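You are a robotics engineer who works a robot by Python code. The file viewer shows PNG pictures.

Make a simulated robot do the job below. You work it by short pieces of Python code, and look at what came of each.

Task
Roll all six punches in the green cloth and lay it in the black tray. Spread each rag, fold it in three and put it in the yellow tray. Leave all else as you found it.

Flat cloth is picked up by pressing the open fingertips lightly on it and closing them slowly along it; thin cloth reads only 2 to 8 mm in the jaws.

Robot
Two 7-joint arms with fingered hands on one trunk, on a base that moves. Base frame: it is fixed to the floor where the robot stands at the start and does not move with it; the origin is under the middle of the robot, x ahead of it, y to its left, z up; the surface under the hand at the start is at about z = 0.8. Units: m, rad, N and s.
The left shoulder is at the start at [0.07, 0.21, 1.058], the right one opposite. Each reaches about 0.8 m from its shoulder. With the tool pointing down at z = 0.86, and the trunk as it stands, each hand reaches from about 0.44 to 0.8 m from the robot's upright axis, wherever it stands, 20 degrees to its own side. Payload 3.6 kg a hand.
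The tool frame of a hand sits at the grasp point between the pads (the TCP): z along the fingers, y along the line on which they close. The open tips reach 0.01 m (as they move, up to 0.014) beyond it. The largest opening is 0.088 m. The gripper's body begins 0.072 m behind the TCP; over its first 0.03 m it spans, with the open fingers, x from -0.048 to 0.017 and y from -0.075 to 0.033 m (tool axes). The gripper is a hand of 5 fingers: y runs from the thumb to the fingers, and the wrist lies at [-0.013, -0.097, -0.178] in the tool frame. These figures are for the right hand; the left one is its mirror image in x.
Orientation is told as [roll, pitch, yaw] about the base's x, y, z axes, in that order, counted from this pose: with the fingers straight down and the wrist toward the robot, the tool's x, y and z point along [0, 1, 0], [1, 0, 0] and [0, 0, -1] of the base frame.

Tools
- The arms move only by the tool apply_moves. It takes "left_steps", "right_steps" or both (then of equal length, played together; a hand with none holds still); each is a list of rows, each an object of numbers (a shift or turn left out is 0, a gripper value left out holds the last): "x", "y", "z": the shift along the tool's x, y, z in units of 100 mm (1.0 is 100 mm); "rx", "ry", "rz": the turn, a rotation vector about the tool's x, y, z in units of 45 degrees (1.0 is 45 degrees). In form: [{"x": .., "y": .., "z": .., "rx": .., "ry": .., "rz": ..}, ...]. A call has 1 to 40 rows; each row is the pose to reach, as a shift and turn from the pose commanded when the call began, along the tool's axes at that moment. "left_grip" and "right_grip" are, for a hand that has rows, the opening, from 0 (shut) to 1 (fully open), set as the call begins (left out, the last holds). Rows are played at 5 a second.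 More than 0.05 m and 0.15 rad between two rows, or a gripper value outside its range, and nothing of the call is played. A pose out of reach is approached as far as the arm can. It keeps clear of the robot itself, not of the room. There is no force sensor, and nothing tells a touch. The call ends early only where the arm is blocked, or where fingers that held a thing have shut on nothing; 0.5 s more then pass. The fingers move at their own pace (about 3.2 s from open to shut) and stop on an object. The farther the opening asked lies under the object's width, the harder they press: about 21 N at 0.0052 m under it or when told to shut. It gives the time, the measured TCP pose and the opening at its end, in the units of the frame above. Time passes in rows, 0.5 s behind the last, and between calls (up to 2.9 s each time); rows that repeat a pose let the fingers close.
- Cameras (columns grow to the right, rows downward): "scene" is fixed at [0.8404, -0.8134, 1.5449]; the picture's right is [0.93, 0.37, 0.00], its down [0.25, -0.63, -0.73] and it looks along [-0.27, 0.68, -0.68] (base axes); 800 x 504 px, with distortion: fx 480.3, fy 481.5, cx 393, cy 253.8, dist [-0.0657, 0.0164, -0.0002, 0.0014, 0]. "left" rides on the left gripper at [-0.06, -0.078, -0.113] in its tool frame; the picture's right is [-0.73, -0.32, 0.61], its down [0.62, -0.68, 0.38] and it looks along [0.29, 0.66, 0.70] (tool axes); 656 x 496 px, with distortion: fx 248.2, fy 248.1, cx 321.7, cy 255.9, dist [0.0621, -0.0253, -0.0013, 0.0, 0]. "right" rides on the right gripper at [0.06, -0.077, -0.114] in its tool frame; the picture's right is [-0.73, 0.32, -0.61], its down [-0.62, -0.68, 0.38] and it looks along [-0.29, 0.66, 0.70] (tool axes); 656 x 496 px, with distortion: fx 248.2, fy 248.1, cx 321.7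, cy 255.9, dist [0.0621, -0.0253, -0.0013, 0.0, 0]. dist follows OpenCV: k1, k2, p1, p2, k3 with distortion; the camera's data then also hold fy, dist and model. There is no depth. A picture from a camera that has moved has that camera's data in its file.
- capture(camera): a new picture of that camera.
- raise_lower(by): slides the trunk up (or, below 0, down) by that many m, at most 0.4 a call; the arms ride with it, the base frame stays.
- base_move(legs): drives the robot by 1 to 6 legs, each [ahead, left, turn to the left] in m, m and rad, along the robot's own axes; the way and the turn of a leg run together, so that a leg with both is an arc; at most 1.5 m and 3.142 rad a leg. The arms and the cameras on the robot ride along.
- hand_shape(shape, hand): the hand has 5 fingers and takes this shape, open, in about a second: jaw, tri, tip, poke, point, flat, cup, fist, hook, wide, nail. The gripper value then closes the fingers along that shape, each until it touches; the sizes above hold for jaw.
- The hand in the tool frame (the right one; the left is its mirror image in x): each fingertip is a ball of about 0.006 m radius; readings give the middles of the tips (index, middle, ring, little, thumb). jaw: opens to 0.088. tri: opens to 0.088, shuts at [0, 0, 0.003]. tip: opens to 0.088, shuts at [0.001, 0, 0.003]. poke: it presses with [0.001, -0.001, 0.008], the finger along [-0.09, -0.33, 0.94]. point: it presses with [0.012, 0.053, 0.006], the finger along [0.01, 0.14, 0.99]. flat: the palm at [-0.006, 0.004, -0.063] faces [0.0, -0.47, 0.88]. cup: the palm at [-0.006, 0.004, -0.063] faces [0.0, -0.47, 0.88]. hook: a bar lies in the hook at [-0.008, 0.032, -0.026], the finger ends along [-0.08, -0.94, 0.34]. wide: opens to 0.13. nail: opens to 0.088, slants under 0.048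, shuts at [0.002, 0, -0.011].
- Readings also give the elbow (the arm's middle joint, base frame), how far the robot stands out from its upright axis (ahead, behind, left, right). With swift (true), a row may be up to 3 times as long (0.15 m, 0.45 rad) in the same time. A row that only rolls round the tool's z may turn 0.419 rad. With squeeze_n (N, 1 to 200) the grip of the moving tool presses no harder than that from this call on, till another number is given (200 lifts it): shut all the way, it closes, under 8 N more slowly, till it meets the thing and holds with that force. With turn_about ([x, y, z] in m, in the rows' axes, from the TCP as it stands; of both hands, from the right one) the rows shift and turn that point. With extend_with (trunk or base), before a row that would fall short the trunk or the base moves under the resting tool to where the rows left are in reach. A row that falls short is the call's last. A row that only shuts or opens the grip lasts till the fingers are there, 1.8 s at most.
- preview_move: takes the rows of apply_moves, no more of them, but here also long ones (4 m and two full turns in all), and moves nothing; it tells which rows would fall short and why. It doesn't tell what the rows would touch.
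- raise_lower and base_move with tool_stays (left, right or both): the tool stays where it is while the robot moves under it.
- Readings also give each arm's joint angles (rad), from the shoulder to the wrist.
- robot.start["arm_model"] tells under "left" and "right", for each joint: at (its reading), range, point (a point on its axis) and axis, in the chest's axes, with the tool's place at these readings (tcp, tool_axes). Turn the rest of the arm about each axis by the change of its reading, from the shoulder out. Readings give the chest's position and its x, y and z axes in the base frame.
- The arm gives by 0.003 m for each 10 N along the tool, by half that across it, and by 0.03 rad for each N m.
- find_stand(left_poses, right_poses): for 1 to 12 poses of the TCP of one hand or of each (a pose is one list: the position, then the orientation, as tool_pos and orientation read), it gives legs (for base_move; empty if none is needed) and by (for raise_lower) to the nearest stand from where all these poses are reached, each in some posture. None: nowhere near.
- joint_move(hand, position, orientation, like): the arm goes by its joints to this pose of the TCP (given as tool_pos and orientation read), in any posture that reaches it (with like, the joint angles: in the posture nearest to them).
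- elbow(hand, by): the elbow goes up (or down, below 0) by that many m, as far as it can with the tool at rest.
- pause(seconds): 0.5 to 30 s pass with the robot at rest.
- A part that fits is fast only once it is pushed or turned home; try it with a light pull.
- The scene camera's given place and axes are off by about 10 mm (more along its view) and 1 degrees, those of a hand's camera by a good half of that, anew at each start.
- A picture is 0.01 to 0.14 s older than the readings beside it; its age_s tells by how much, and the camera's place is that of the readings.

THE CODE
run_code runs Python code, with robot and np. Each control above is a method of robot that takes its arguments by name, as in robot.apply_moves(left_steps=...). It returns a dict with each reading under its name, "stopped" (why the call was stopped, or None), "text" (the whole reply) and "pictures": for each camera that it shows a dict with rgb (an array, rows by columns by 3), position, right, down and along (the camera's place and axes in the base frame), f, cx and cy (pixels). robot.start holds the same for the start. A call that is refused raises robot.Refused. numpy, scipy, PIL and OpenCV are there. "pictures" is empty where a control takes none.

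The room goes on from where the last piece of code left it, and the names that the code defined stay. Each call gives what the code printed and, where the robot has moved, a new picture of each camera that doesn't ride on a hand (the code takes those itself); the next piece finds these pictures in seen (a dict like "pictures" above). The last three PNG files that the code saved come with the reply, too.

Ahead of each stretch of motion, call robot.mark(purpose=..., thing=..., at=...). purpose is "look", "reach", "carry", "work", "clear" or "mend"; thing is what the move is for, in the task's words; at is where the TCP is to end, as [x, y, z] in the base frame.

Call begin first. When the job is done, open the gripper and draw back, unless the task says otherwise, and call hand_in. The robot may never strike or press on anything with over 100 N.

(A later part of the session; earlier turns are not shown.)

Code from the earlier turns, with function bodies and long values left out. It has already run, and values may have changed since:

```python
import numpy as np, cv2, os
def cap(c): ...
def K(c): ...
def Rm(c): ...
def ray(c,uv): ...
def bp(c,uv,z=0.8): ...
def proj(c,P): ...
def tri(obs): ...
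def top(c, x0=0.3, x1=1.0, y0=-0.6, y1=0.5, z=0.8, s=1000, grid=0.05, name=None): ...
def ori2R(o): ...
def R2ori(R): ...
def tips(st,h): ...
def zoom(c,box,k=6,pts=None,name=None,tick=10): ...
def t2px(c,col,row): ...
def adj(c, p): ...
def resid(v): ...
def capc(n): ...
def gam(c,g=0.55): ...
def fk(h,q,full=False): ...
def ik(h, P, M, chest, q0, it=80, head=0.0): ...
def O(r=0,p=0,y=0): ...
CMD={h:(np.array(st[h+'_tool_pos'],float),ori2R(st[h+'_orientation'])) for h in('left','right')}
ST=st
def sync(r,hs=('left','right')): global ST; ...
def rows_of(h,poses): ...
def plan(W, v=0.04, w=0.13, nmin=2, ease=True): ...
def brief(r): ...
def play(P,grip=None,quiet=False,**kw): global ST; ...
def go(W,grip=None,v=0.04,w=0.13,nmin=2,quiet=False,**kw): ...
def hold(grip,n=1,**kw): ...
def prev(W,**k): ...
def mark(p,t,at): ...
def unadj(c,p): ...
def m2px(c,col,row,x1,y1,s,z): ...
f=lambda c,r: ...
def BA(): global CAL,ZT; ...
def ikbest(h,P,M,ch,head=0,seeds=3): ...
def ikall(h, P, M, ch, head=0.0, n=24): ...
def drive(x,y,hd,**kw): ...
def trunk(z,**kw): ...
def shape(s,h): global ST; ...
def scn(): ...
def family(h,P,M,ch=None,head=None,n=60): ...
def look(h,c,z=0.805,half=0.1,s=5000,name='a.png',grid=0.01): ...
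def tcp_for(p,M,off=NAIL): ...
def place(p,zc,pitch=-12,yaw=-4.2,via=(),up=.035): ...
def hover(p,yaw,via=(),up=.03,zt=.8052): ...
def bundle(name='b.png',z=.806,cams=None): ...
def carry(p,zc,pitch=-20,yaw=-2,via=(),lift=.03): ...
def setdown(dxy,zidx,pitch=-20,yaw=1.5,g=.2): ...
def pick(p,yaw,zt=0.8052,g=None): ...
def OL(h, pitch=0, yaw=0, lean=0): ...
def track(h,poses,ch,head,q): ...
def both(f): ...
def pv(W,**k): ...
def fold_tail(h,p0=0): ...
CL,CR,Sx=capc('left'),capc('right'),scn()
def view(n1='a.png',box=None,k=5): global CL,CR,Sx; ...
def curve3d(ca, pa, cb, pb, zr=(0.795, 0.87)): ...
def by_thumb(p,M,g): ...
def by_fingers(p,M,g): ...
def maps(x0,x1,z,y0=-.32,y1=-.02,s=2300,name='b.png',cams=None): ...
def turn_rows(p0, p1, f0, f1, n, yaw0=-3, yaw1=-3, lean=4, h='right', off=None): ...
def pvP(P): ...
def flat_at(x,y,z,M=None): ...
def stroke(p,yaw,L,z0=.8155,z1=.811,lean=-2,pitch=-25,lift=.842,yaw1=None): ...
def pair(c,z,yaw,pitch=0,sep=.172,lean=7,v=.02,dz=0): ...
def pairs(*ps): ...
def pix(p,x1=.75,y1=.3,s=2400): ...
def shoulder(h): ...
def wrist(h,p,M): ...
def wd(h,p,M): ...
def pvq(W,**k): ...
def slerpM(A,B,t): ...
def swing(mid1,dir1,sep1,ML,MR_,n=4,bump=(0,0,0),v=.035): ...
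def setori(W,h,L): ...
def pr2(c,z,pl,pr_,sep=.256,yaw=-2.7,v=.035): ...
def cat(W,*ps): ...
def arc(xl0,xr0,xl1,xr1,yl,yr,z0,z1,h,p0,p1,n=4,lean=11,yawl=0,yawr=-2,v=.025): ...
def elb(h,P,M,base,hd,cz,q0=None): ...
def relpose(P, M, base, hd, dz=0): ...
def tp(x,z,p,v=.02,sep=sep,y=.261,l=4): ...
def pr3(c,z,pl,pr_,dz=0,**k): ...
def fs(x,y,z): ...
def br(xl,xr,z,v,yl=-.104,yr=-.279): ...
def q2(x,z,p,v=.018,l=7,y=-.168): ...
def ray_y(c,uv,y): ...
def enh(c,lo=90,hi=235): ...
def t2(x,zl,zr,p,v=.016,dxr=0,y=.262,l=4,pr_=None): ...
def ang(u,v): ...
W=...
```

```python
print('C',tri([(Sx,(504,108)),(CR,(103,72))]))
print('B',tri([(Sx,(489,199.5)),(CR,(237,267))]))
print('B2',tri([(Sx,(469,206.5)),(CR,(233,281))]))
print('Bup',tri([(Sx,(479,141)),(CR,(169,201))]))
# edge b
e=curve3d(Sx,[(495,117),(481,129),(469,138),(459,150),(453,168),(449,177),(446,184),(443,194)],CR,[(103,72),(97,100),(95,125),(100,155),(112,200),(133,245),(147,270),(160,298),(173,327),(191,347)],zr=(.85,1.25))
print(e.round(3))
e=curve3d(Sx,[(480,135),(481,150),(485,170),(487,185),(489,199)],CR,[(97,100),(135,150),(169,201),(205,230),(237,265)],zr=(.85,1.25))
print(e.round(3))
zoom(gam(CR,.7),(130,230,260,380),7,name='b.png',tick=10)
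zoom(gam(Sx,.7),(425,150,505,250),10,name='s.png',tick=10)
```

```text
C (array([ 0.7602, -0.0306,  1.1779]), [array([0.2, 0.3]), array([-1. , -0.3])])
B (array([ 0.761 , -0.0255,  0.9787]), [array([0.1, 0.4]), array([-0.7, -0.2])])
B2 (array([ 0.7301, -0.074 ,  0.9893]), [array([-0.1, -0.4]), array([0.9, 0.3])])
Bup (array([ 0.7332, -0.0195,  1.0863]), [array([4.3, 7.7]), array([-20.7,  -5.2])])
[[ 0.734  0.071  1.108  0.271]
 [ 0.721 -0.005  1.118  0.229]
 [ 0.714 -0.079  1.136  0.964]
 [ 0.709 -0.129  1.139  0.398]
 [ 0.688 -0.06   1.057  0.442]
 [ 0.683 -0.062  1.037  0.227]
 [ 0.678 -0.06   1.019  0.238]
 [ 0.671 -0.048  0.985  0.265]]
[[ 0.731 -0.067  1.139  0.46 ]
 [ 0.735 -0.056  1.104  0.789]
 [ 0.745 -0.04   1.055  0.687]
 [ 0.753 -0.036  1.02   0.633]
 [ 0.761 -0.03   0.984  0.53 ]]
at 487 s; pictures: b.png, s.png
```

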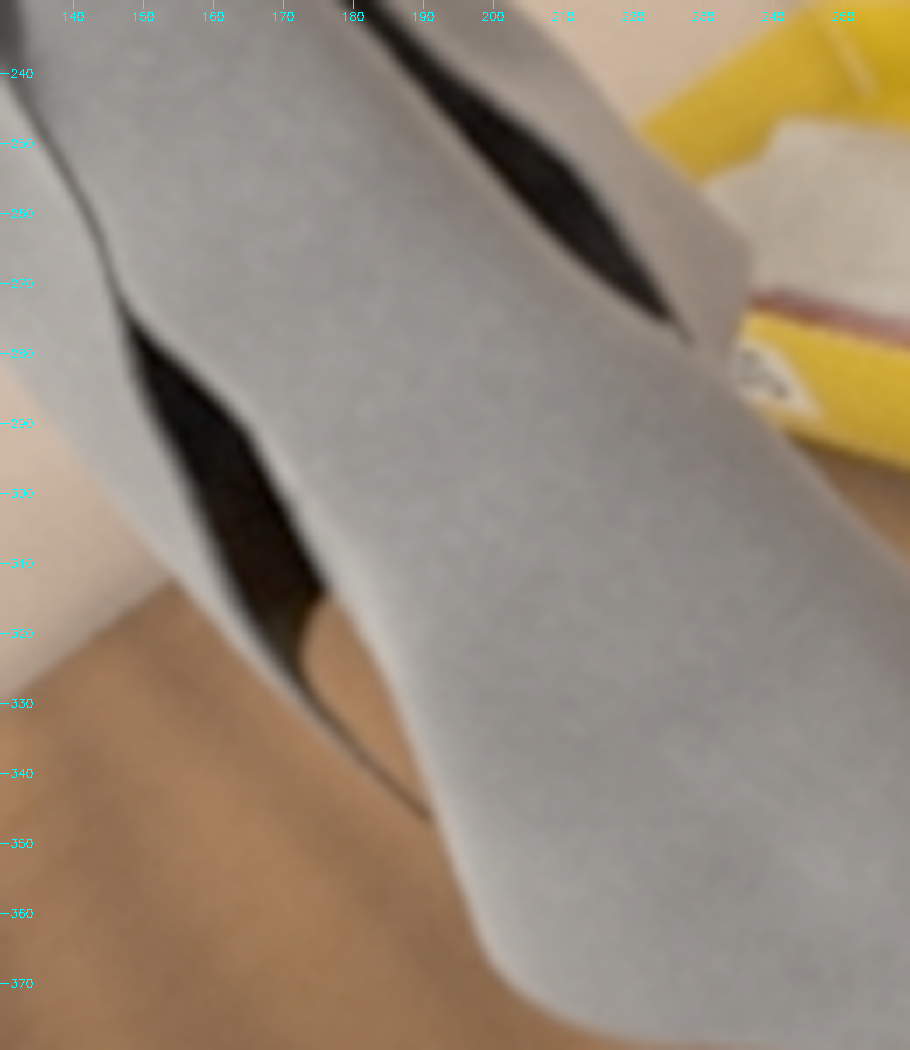

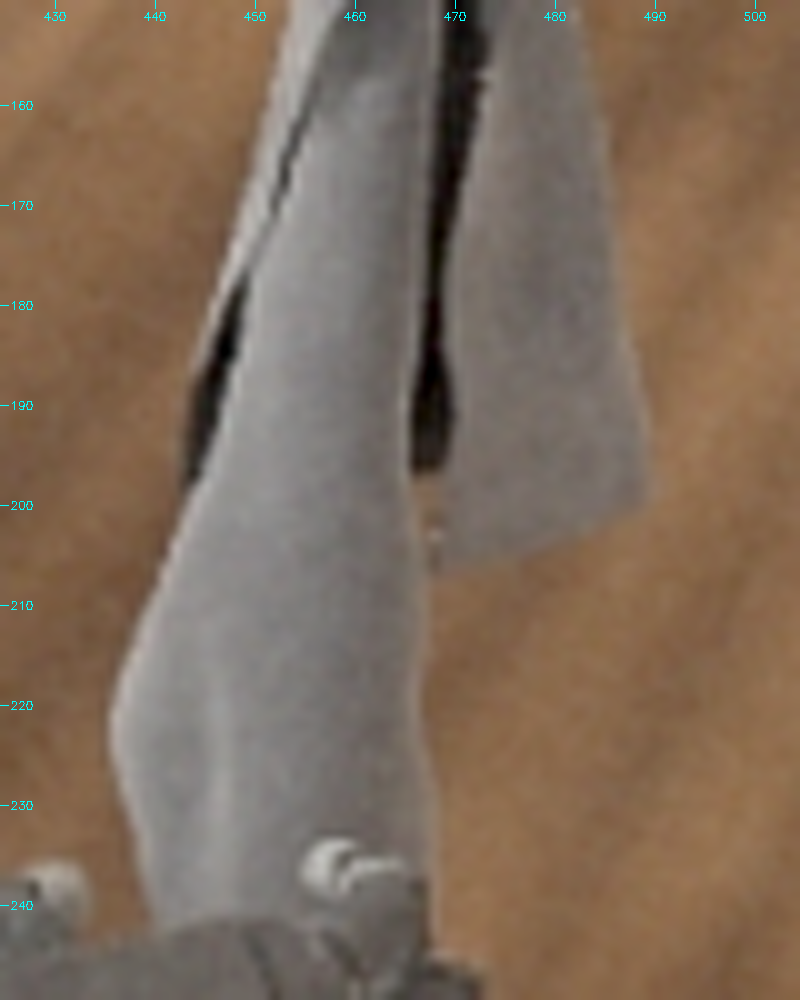

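```python
P0=CMD['left'][0]
for uv in [(147,270),(160,298),(173,327),(182,338),(191,347),(198,354)]:
    d=ray(CR,uv)[0];o=np.array(CR['position'])
    print(uv)
    for y in(-.10,-.08,-.06,-.04,-.02):
        t=(y-o[1])/d[1];p=o+t*d;print('   ',p.round(3),round(np.linalg.norm(p-P0),3),proj(Sx,p)[0].round(0))
print('edge a')
print(curve3d(Sx,[(479,138),(475,150),(472,165),(470,178),(470,190),(469,206)],CR,[(150,172),(169,201),(178,222),(191,236),(212,252),(229,279),(236,290)],zr=(.85,1.25)).round(3))
print('lobe left')
print(curve3d(Sx,[(447,187),(443,200),(439,210),(436,222),(438,232),(440,240)],CR,[(147,272),(165,290),(178,315),(187,330),(195,357),(203,371),(220,377),(250,380),(285,378),(305,368)],zr=(.82,1.25)).round(3))
print('lobe right')
print(curve3d(Sx,[(467,160),(466,180),(466,200),(467,220),(468,238)],CR,[(100,150),(140,187),(180,237),(230,283),(262,315),(285,340),(305,365)],zr=(.82,1.25)).round(3))
print(tips(ST,'right').round(3))
```

```text
(147, 270)
    [ 0.678 -0.1    1.05 ] 0.167 [441. 182.]
    [ 0.681 -0.08   1.045] 0.165 [446. 178.]
    [ 0.684 -0.06   1.041] 0.165 [450. 175.]
    [ 0.687 -0.04   1.036] 0.167 [454. 172.]
    [ 0.691 -0.02   1.031] 0.172 [458. 169.]
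(160, 298)
    [ 0.672 -0.1    1.029] 0.187 [438. 190.]
    [ 0.675 -0.08   1.022] 0.188 [442. 188.]
    [ 0.677 -0.06   1.016] 0.19 [446. 185.]
    [ 0.68  -0.04   1.009] 0.195 [449. 183.]
    [ 0.682 -0.02   1.002] 0.202 [453. 180.]
(173, 327)
    [ 0.665 -0.1    1.006] 0.21 [433. 199.]
    [ 0.667 -0.08   0.997] 0.213 [437. 197.]
    [ 0.669 -0.06   0.988] 0.219 [441. 196.]
    [ 0.671 -0.04   0.979] 0.226 [444. 194.]
    [ 0.673 -0.02   0.97 ] 0.235 [447. 193.]
(182, 338)
    [ 0.664 -0.1    0.995] 0.221 [433. 204.]
    [ 0.666 -0.08   0.985] 0.226 [436. 203.]
    [ 0.668 -0.06   0.974] 0.232 [440. 201.]
    [ 0.67  -0.04   0.964] 0.241 [443. 200.]
    [ 0.672 -0.02   0.954] 0.251 [446. 199.]
(191, 347)
    [ 0.664 -0.1    0.984] 0.231 [432. 208.]
    [ 0.666 -0.08   0.973] 0.237 [436. 207.]
    [ 0.668 -0.06   0.961] 0.245 [439. 206.]
    [ 0.67 -0.04  0.95] 0.255 [442. 205.]
    [ 0.672 -0.02   0.939] 0.266 [445. 205.]
(198, 354)
    [ 0.664 -0.1    0.975] 0.239 [432. 212.]
    [ 0.666 -0.08   0.963] 0.246 [435. 211.]
    [ 0.668 -0.06   0.951] 0.255 [439. 211.]
    [ 0.67  -0.04   0.939] 0.266 [442. 210.]
    [ 0.672 -0.02   0.927] 0.278 [445. 209.]
edge a
[[ 0.724 -0.027  1.111 30.79 ]
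 [ 0.725 -0.063  1.106 11.865]
 [ 0.726 -0.077  1.083  0.317]
 [ 0.724 -0.071  1.051  0.375]
 [ 0.728 -0.076  1.028  0.34 ]
 [ 0.729 -0.068  0.985  0.093]]
lobe left
[[ 0.682 -0.067  1.017  0.248]
 [ 0.675 -0.062  0.981  0.224]
 [ 0.666 -0.047  0.942  0.242]
 [ 0.665 -0.063  0.922  0.236]
 [ 0.675 -0.079  0.911  0.341]
 [ 0.684 -0.092  0.902  0.324]]
lobe right
[[ 0.715 -0.076  1.09   0.962]
 [ 0.717 -0.071  1.044  0.849]
 [ 0.723 -0.077  1.004  0.677]
 [ 0.73  -0.074  0.955  0.483]
 [ 0.737 -0.071  0.908  0.283]]
[[ 0.736 -0.19   1.006]
 [ 0.739 -0.194  0.993]
 [ 0.743 -0.204  0.981]
 [ 0.748 -0.218  0.975]
 [ 0.69  -0.203  0.997]]
at 487 s; pictures: none, as the robot has not moved
```

```python
W={'left':[(np.array([.72,-.04,1.20]),OL('left',-22,-12,30),.02)],'right':[(np.array([.70,-.19,1.0]),OL('right',-6,12,65),.02)]}
print(pvq(W,w=.06))
print(wd('left',*W['left'][0][:2]))
```

```text
(True, 13, 'every row is in reach')
0.27357596008027685
at 487 s; pictures: scene
```

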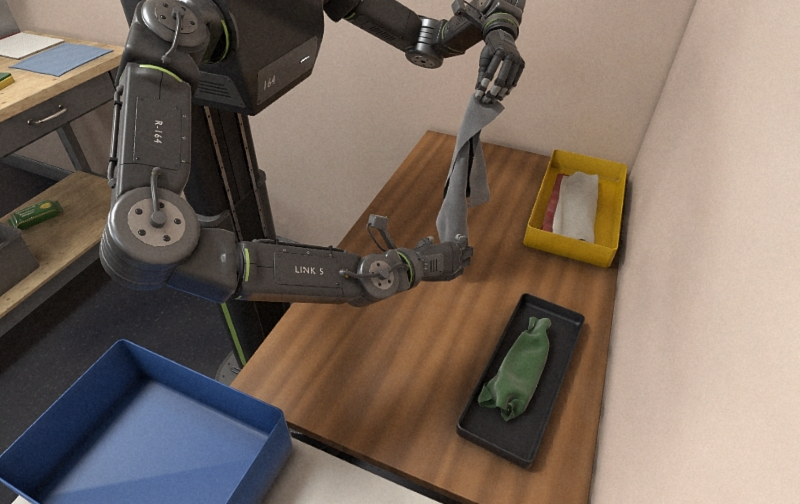

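```python
mark('reach','grey rag',[.70,-.19,1.0])
r=go(W,w=.06)
view(box=(400,80,560,270),k=5)
```

```text
t=490.5 stopped=None
 l [ 0.7181 -0.0417  1.1998] ori[-29.7 -21.7 -13.3] w=0.0000 el[0.49 0.3  1.13] q[ 0.58  0.67 -0.51  2.4   0.68 -1.23  0.97]
 r [ 0.6997 -0.1895  0.9999] ori[65.2 -5.8 11.9] w=0.0360 el[ 0.44 -0.55  1.2 ] q[ 0.85  1.   -1.52  1.77  0.14  0.28  2.03] 
 chest [0.2518, -0.0824, 1.3202] base [0.2484, -0.0829, -0.041]
at 491 s; pictures: scene, a.png, s.png
```

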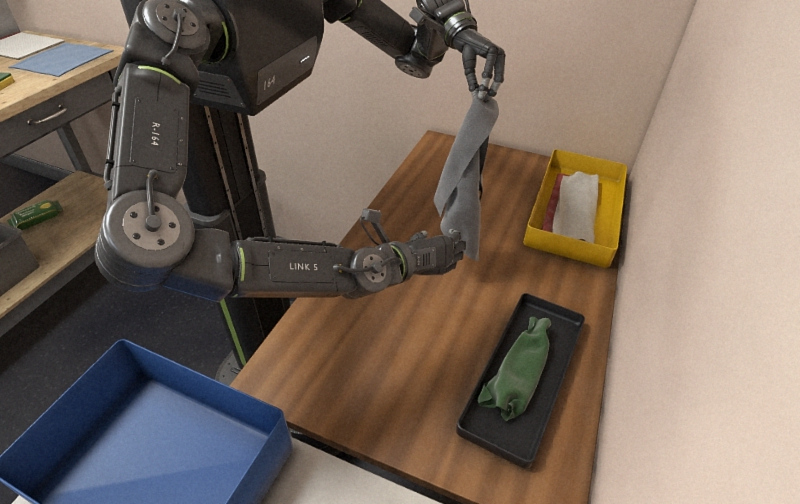

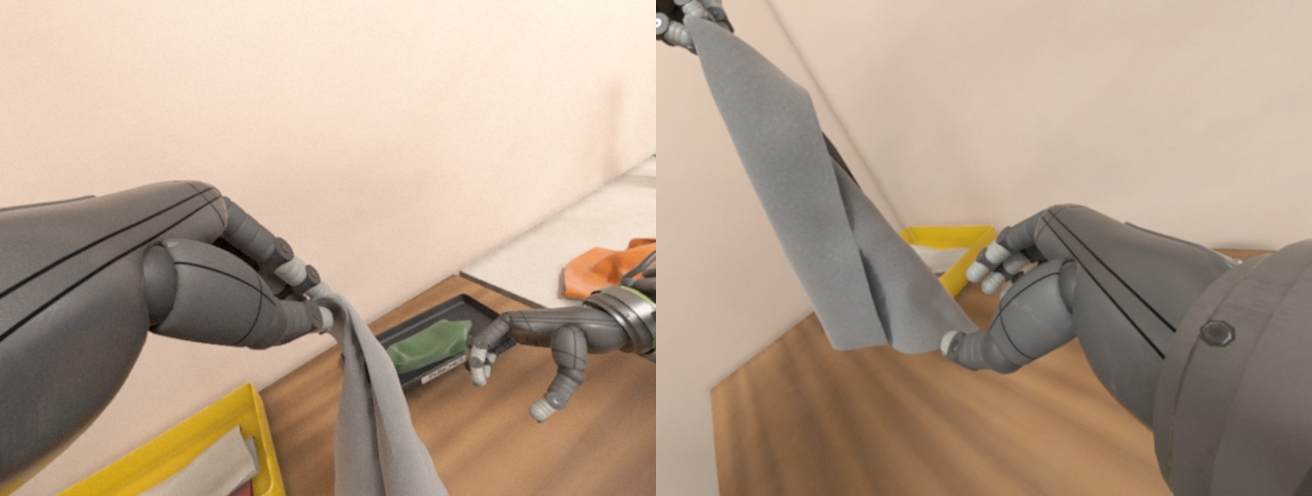

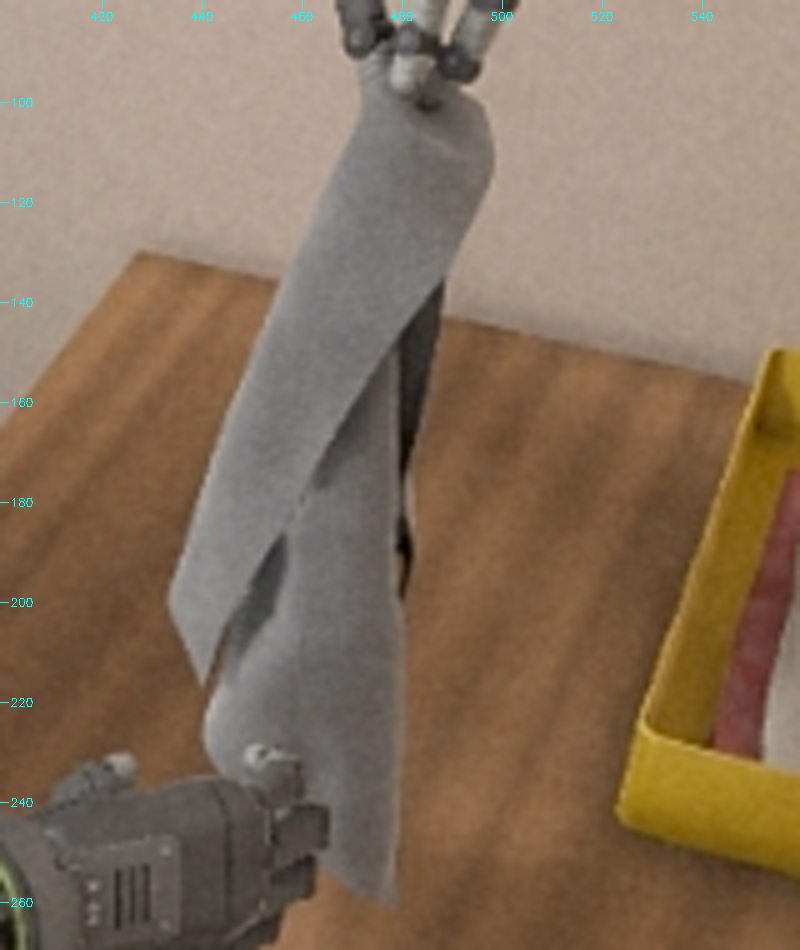

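```python
view(box=(410,130,520,260),k=8)
zoom(gam(CR,.7),(130,200,380,420),4,name='b.png',tick=20)
```

```text
at 493 s; pictures: a.png, s.png, b.png
```

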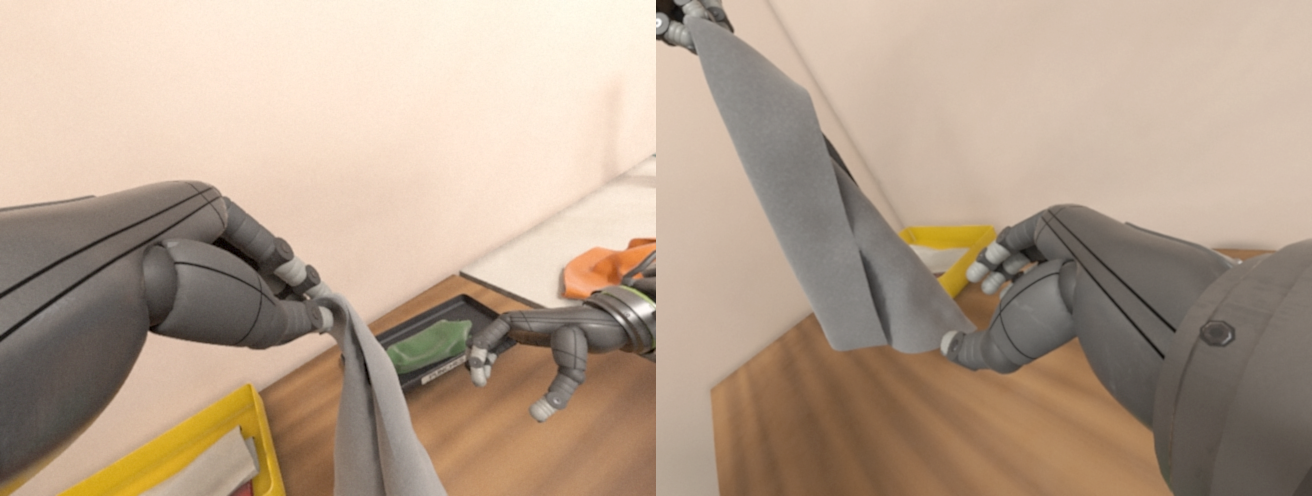

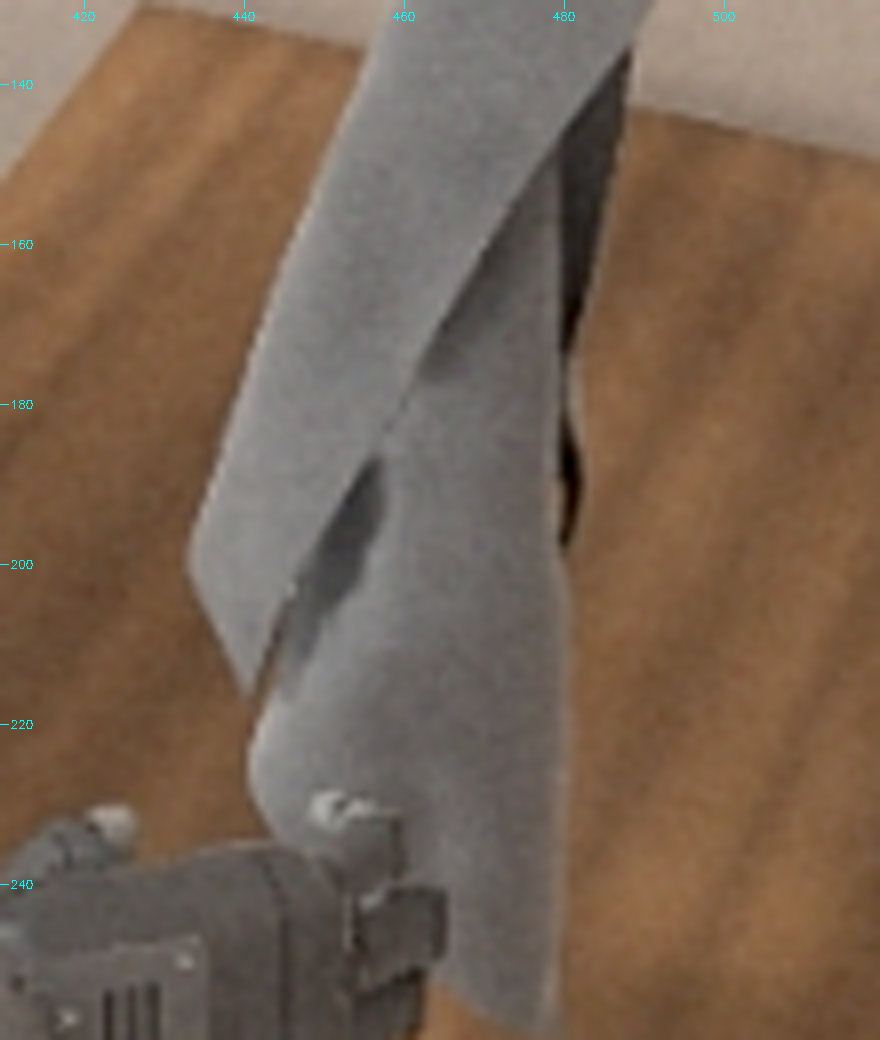

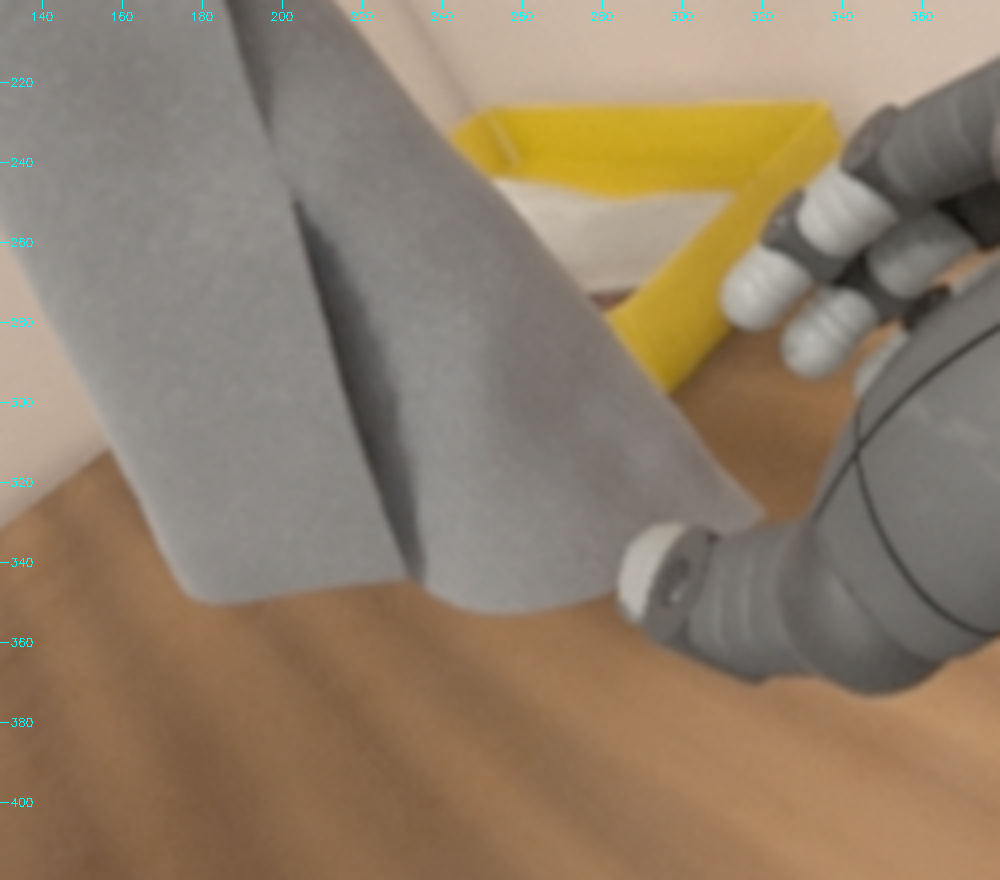

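```python
D,e=tri([(Sx,(440.5,216.5)),(CR,(232,344))]);print('D',D,e,np.linalg.norm(D-CMD['left'][0]))
print('F',tri([(Sx,(433,200)),(CR,(177,348))]))
print('A',tri([(Sx,(478,259.5)),(CR,(321,327))]))
print('edge b');print(curve3d(Sx,[(461,177),(457,185),(452,192),(447,200),(443,210)],CR,[(186,200),(197,235),(204,260),(212,288),(221,318),(232,344)],zr=(.85,1.25)).round(3))
print('edge d');print(curve3d(Sx,[(434,203),(436,207),(438,212)],CR,[(177,348),(185,350),(205,348),(232,344)],zr=(.85,1.25)).round(3))
print('lobe bottom');print(curve3d(Sx,[(446,210),(443,217),(440.5,224),(442,231),(465,253),(472,257)],CR,[(225,335),(235,347),(245,352),(260,353),(283,348),(321,328)],zr=(.82,1.25)).round(3))
```

```text
D [ 0.6757 -0.0716  0.9455] [array([0. , 0.3]), array([-0.5, -0.3])] 0.26030025343192015
F (array([ 0.6478, -0.04  ,  0.9619]), [array([-0.6, -1.5]), array([4. , 0.4])])
A (array([ 0.7661, -0.0822,  0.8666]), [array([ 0. , -0.1]), array([0.1, 0.1])])
edge b
[[ 0.709 -0.08   1.055  0.458]
 [ 0.703 -0.077  1.033  0.199]
 [ 0.695 -0.08   1.017  0.32 ]
 [ 0.687 -0.081  0.997  0.379]
 [ 0.68  -0.075  0.966  0.404]]
edge d
[[ 0.653 -0.045  0.956  0.043]
 [ 0.66  -0.052  0.952  0.21 ]
 [ 0.668 -0.063  0.949  0.15 ]]
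lobe bottom
[[ 0.68  -0.047  0.947  3.65 ]
 [ 0.679 -0.061  0.938  0.265]
 [ 0.679 -0.078  0.932  0.164]
 [ 0.686 -0.091  0.926  0.292]
 [ 0.741 -0.108  0.899  0.162]
 [ 0.755 -0.096  0.882  0.126]]
at 493 s; pictures: none, as the robot has not moved
```

```python
def by_index(p,M,g,h='right'): return np.array(p,float)-M@np.array([.005 if h=='right' else -.005,.006+.044*g,.003])
MD=OL('right',14,-4,68)
p=by_index([.687,-.112,.978],MD,.40)
W={'right':[(p,MD,.02)]}
print(p,pvq(W))
mark('reach','grey rag',by_index([.685,-.06,.968],MD,.40))
r=go(W,grip={'right':.40})
view(box=(410,150,520,260),k=8)
zoom(gam(CR,.7),(170,170,400,400),4,name='b.png',tick=20)
print(tips(ST,'right').round(4))
```

```text
[ 0.663  -0.115   0.9803] (True, 6, 'every row is in reach')
t=494.4 stopped=None
 l [ 0.7184 -0.0414  1.2   ] ori[-29.7 -21.7 -13.3] w=0.0000 el[0.49 0.3  1.13] q[ 0.58  0.67 -0.51  2.4   0.68 -1.23  0.97]
 r [ 0.6629 -0.1142  0.9808] ori[68.1 14.  -4.3] w=0.0351 el[ 0.42 -0.52  1.14] q[ 0.53  0.87 -1.27  2.02  0.16 -0.31  2.2 ] 
 chest [0.2516, -0.0821, 1.3198] base [0.2484, -0.0829, -0.041]
[[ 0.6874 -0.1113  0.9787]
 [ 0.6833 -0.1152  0.9655]
 [ 0.6807 -0.1238  0.9547]
 [ 0.6792 -0.1391  0.9456]
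 [ 0.6394 -0.1105  0.9856]]
at 495 s; pictures: scene, a.png, s.png, b.png
```

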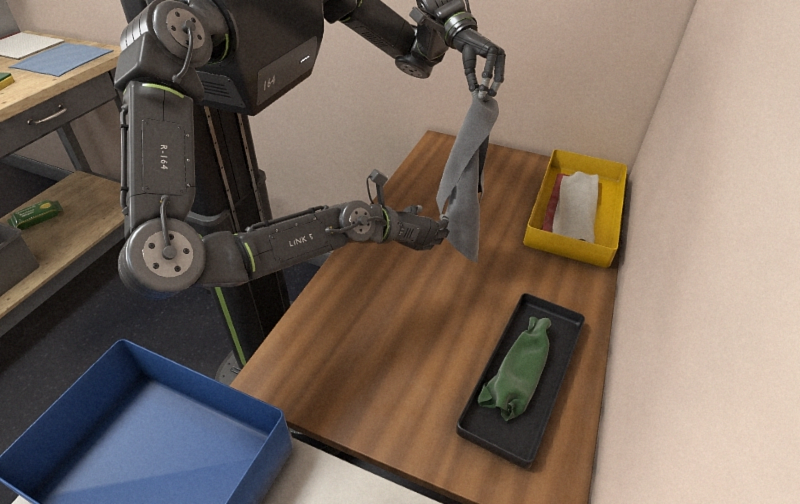

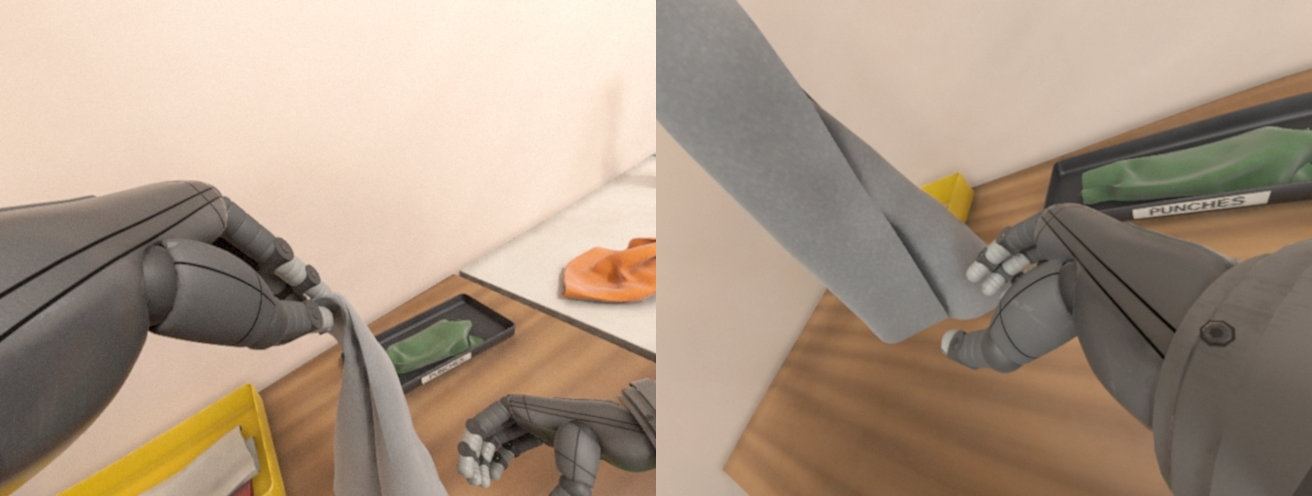

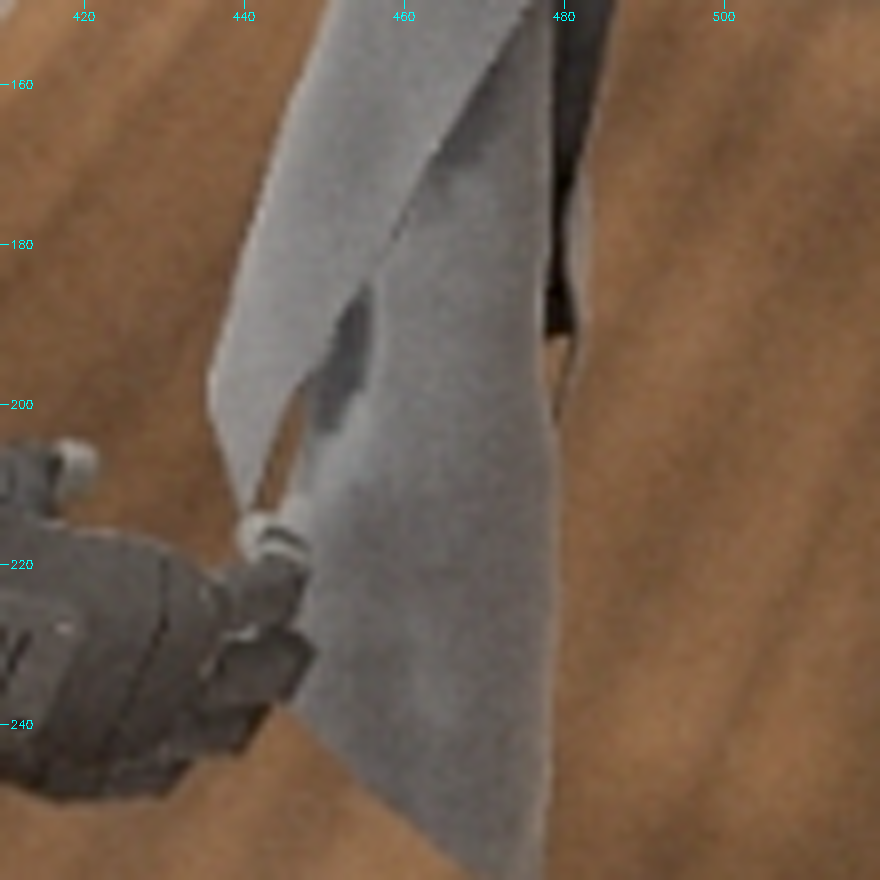

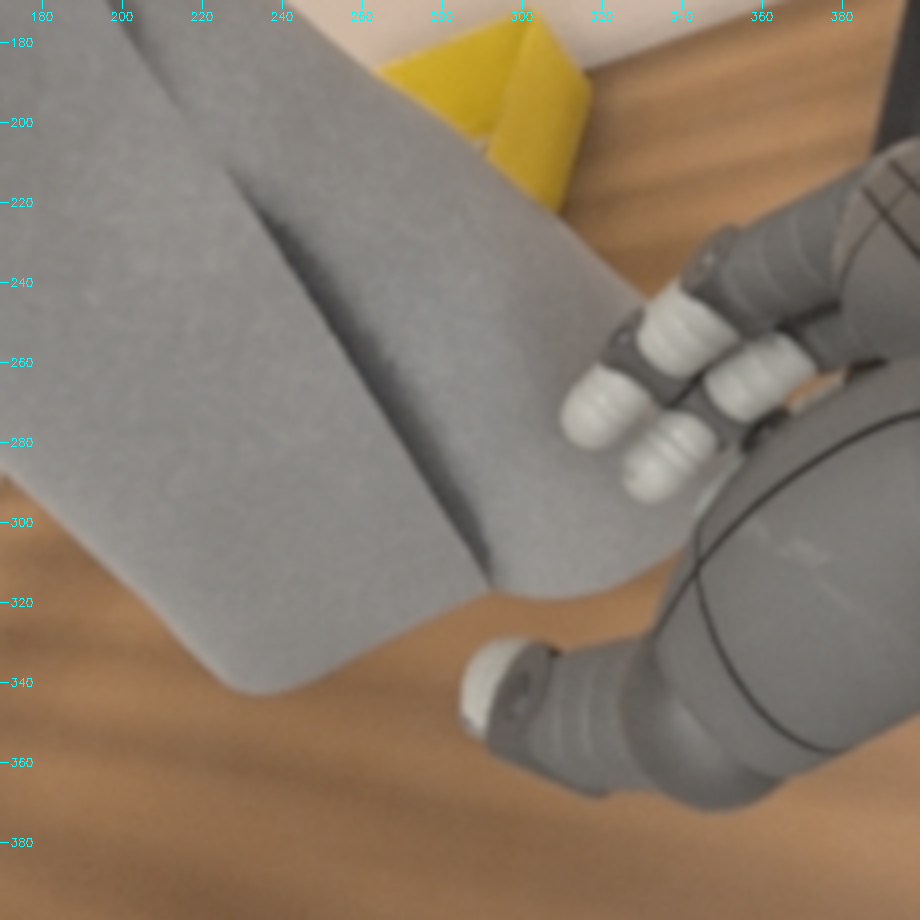

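```python
view(box=(420,170,490,245),k=12)
zoom(gam(CR,.7),(170,170,400,400),4,name='b.png',tick=20)
print(proj(Sx,tips(ST,'right')).round(1),proj(CR,tips(ST,'right')).round(1))
```

```text
[[441.9 216.7]
 [438.7 222.7]
 [435.8 229.4]
 [432.5 237.6]
 [418.4 208. ]] [[319.6 274.2]
 [333.2 287.9]
 [350.8 296.8]
 [376.4 302.3]
 [298.4 343.4]]
at 495 s; pictures: a.png, s.png, b.png
```

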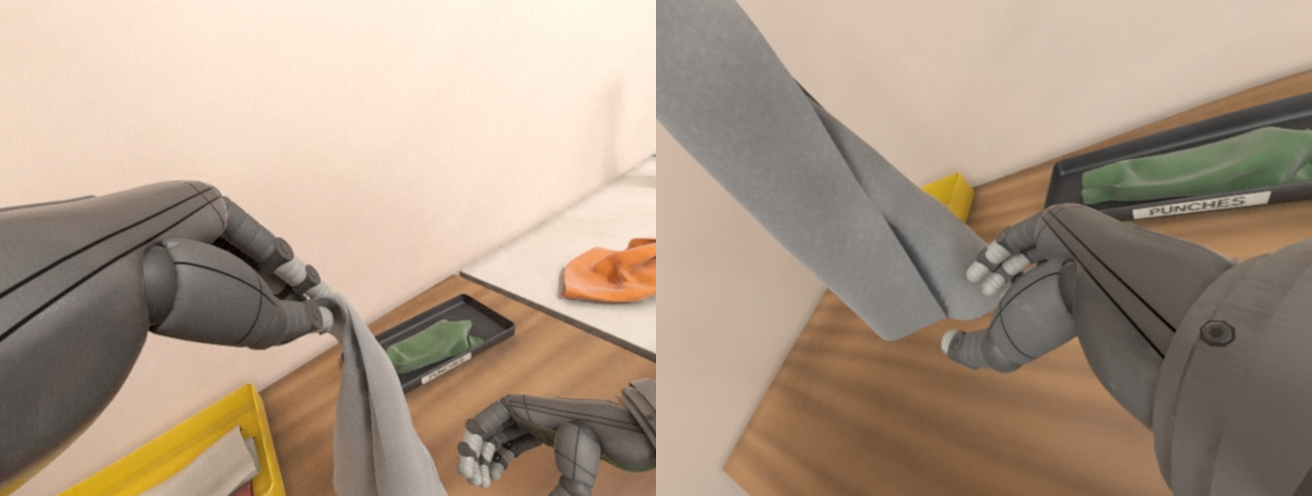

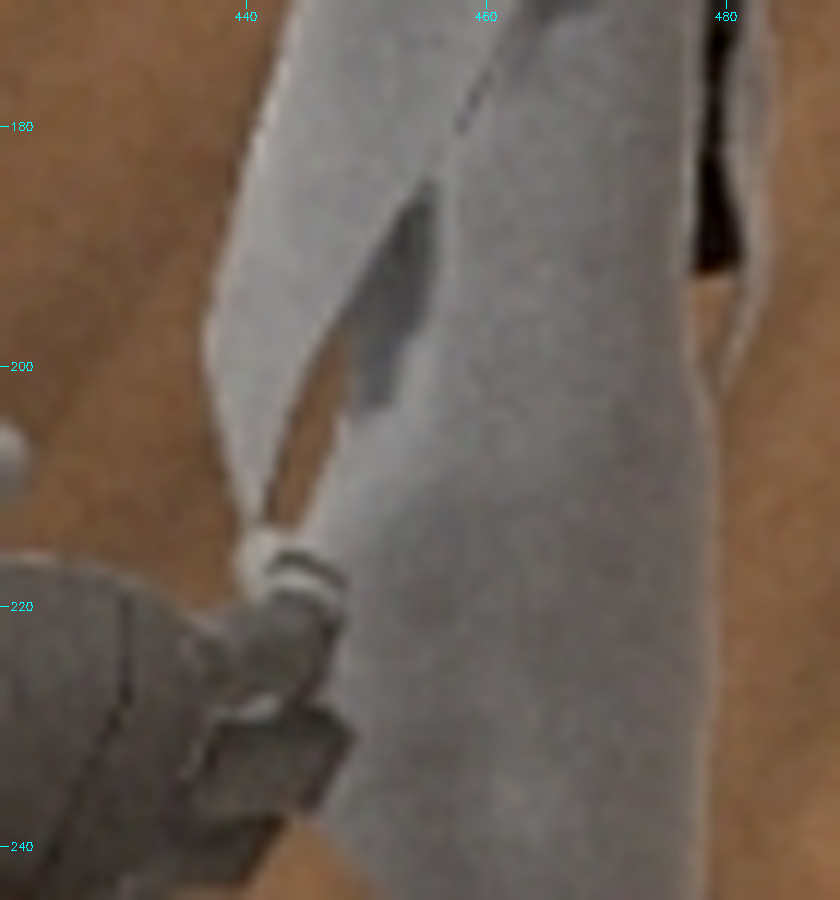

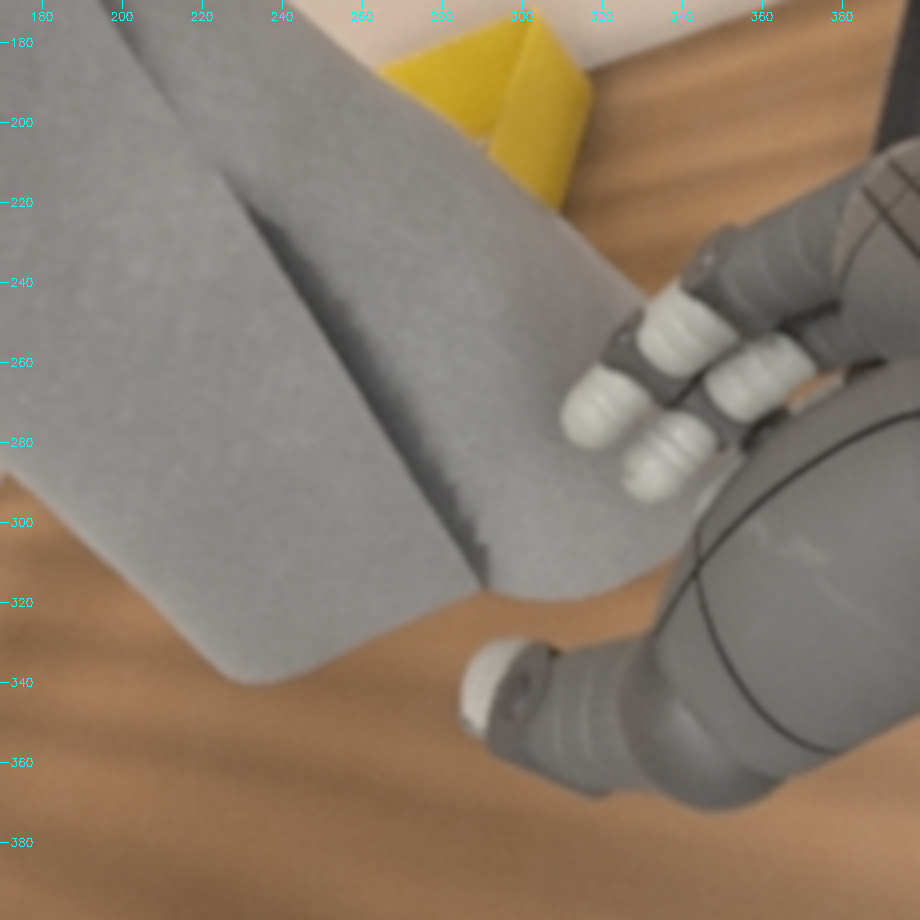

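```python
D,e=tri([(Sx,(440.3,215.5)),(CR,(291,317))]);print('D',D,e,np.linalg.norm(D-CMD['left'][0]))
print('edge b');print(curve3d(Sx,[(458,180),(455,185),(449,193),(445,199.5),(442.5,207)],CR,[(195,172),(223,210),(245,243),(265,277),(291,317)],zr=(.85,1.25)).round(3))
print('edge d');print(curve3d(Sx,[(436.5,199),(437.3,204),(439,211)],CR,[(228,338),(240,340),(265,329),(291,317)],zr=(.85,1.25)).round(3))
print('lobe bottom');print(curve3d(Sx,[(448,205),(445,213),(446,238),(452,245)],CR,[(270,300),(291,317),(305,320),(322,316),(340,308)],zr=(.82,1.25)).round(3))
for p in [(.689,-.095,.975),(.689,-.078,.972),(.686,-.062,.968)]: print(p,proj(Sx,np.array(p))[0].round(1),proj(CR,np.array(p))[0].round(1))
```

```text
D [ 0.6737 -0.0647  0.9437] [array([ 0.2, -0.2]), array([0.6, 0.4])] 0.26157613461837903
edge b
[[ 0.704 -0.078  1.045  0.339]
 [ 0.699 -0.078  1.033  0.522]
 [ 0.69  -0.079  1.013  0.839]
 [ 0.683 -0.077  0.994  0.714]
 [ 0.678 -0.071  0.97   0.572]]
edge d
[[ 0.654 -0.029  0.954  0.39 ]
 [ 0.66  -0.043  0.953  0.048]
 [ 0.669 -0.059  0.949  0.266]]
lobe bottom
[[ 0.684 -0.05   0.962  3.208]
 [ 0.68  -0.054  0.944  0.222]
 [ 0.695 -0.088  0.908  0.218]
 [ 0.707 -0.075  0.882  1.444]]
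(0.689, -0.095, 0.975) [444.9 213.5] [303.6 278.2]
(0.689, -0.078, 0.972) [447.1 209.7] [287.8 283.1]
(0.686, -0.062, 0.968) [447.6 206.3] [274.3 291.4]
at 495 s; pictures: none, as the robot has not moved
```

```python
W={'right':[(by_index(p,MD,.40),MD,.008) for p in [(.690,-.092,.975),(.691,-.073,.971),(.685,-.054,.967)]]}
r=go(W)
view(box=(410,170,490,245),k=11)
zoom(gam(CR,.7),(170,170,400,400),4,name='b.png',tick=20)
print(tips(ST,'right').round(4))
```

```text
t=496.9 stopped=None
 l [ 0.7184 -0.041   1.2002] ori[-29.7 -21.7 -13.3] w=0.0000 el[0.49 0.3  1.13] q[ 0.58  0.67 -0.51  2.4   0.68 -1.23  0.97]
 r [ 0.6611 -0.056   0.97  ] ori[68.  13.9 -4.2] w=0.0351 el[ 0.43 -0.47  1.1 ] q[ 0.48  0.68 -1.25  1.96  0.1  -0.42  2.17] 
 chest [0.2517, -0.0816, 1.3198] base [0.2484, -0.0829, -0.041]
[[ 0.6856 -0.053   0.9679]
 [ 0.6815 -0.057   0.9547]
 [ 0.6789 -0.0656  0.944 ]
 [ 0.6775 -0.0809  0.9349]
 [ 0.6375 -0.0523  0.9748]]
at 497 s; pictures: scene, a.png, s.png, b.png
```

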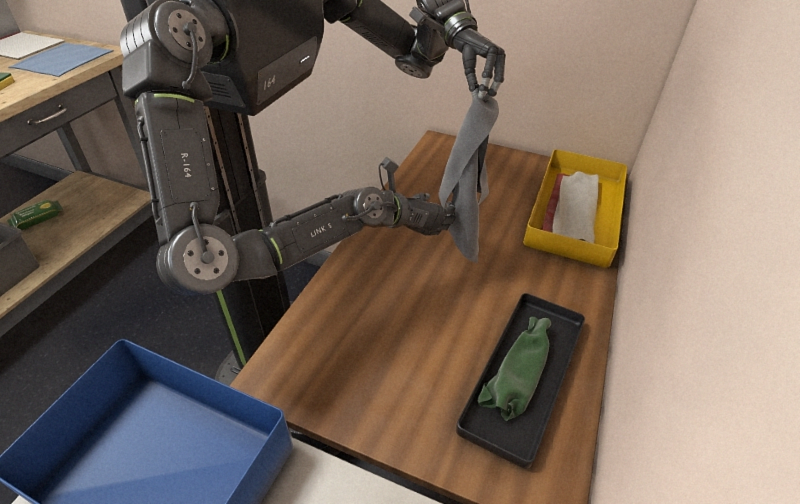

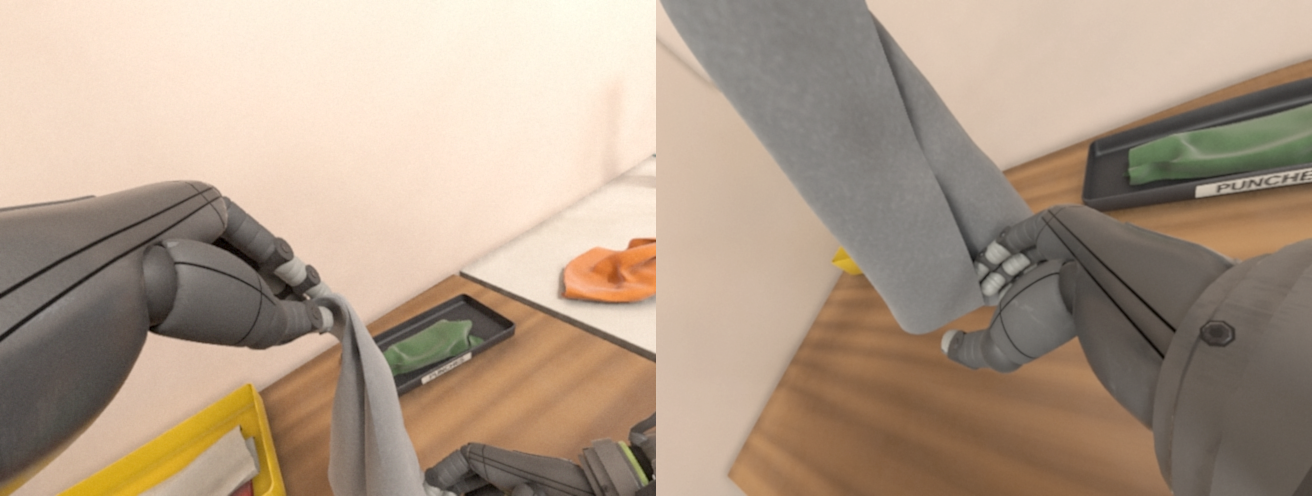

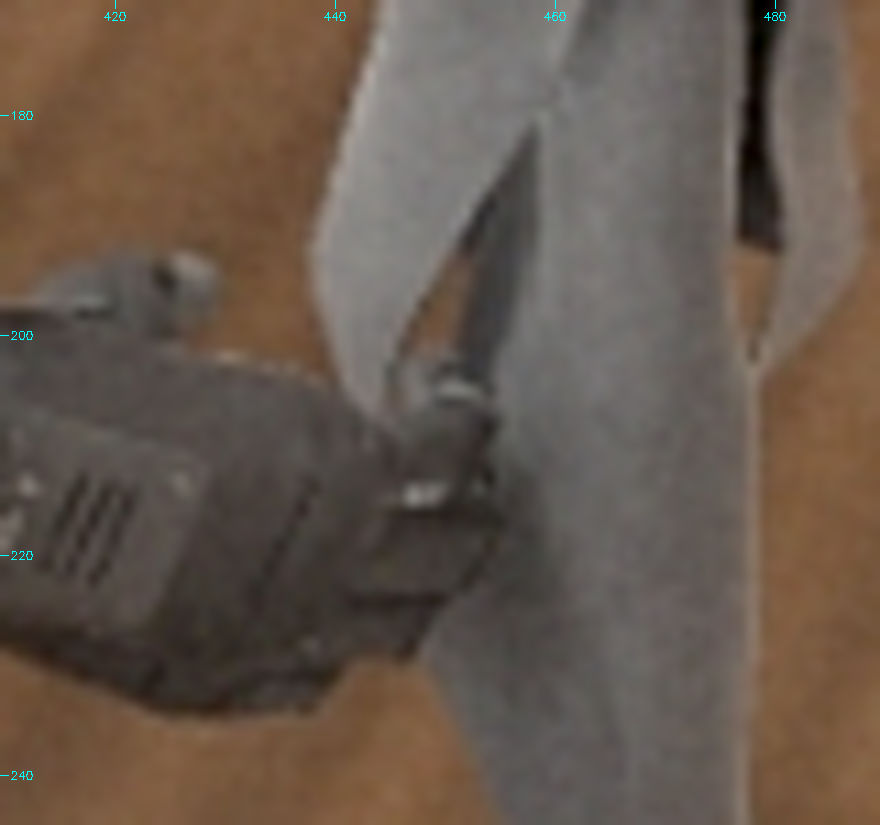

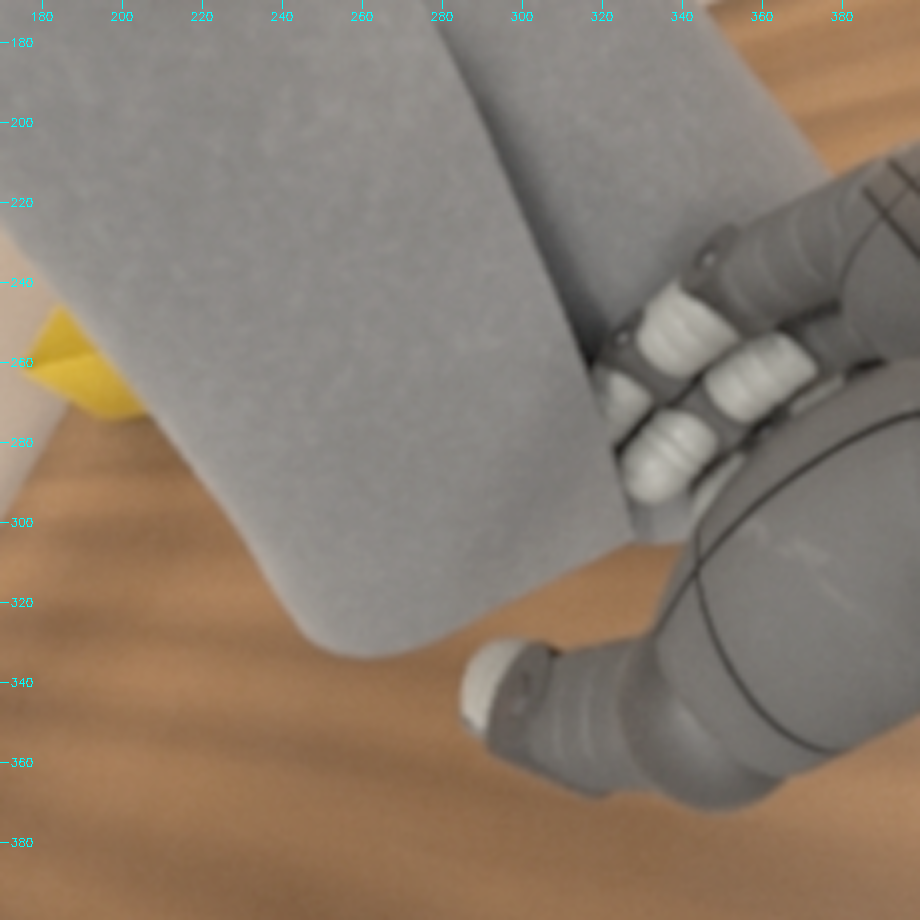

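```python
view(box=(410,170,490,245),k=11)
zoom(gam(CR,.7),(170,170,400,400),4,name='b.png',tick=20)
print('edge b');print(curve3d(Sx,[(458,181),(451,191),(446.5,199),(444.5,205)],CR,[(278,174),(298,218),(316,260),(323,284),(328,305)],zr=(.85,1.25)).round(3))
print('edge d');print(curve3d(Sx,[(438,193),(439,199),(441,205)],CR,[(247,327),(258,333),(275,331),(300,318),(328,305)],zr=(.85,1.25)).round(3))
for z in(.945,.95,.955):print(bp(CR,(328,305),z).round(3))
```

```text
edge b
[[ 0.702 -0.067  1.036  0.784]
 [ 0.69  -0.066  1.009  0.416]
 [ 0.682 -0.062  0.985  0.397]
 [ 0.678 -0.056  0.965  0.753]]
edge d
[[ 0.652 -0.011  0.957  0.142]
 [ 0.659 -0.027  0.954  0.318]
 [ 0.667 -0.038  0.949  0.446]]
[ 0.674 -0.048  0.945]
[ 0.671 -0.052  0.95 ]
[ 0.669 -0.055  0.955]
at 497 s; pictures: a.png, s.png, b.png
```

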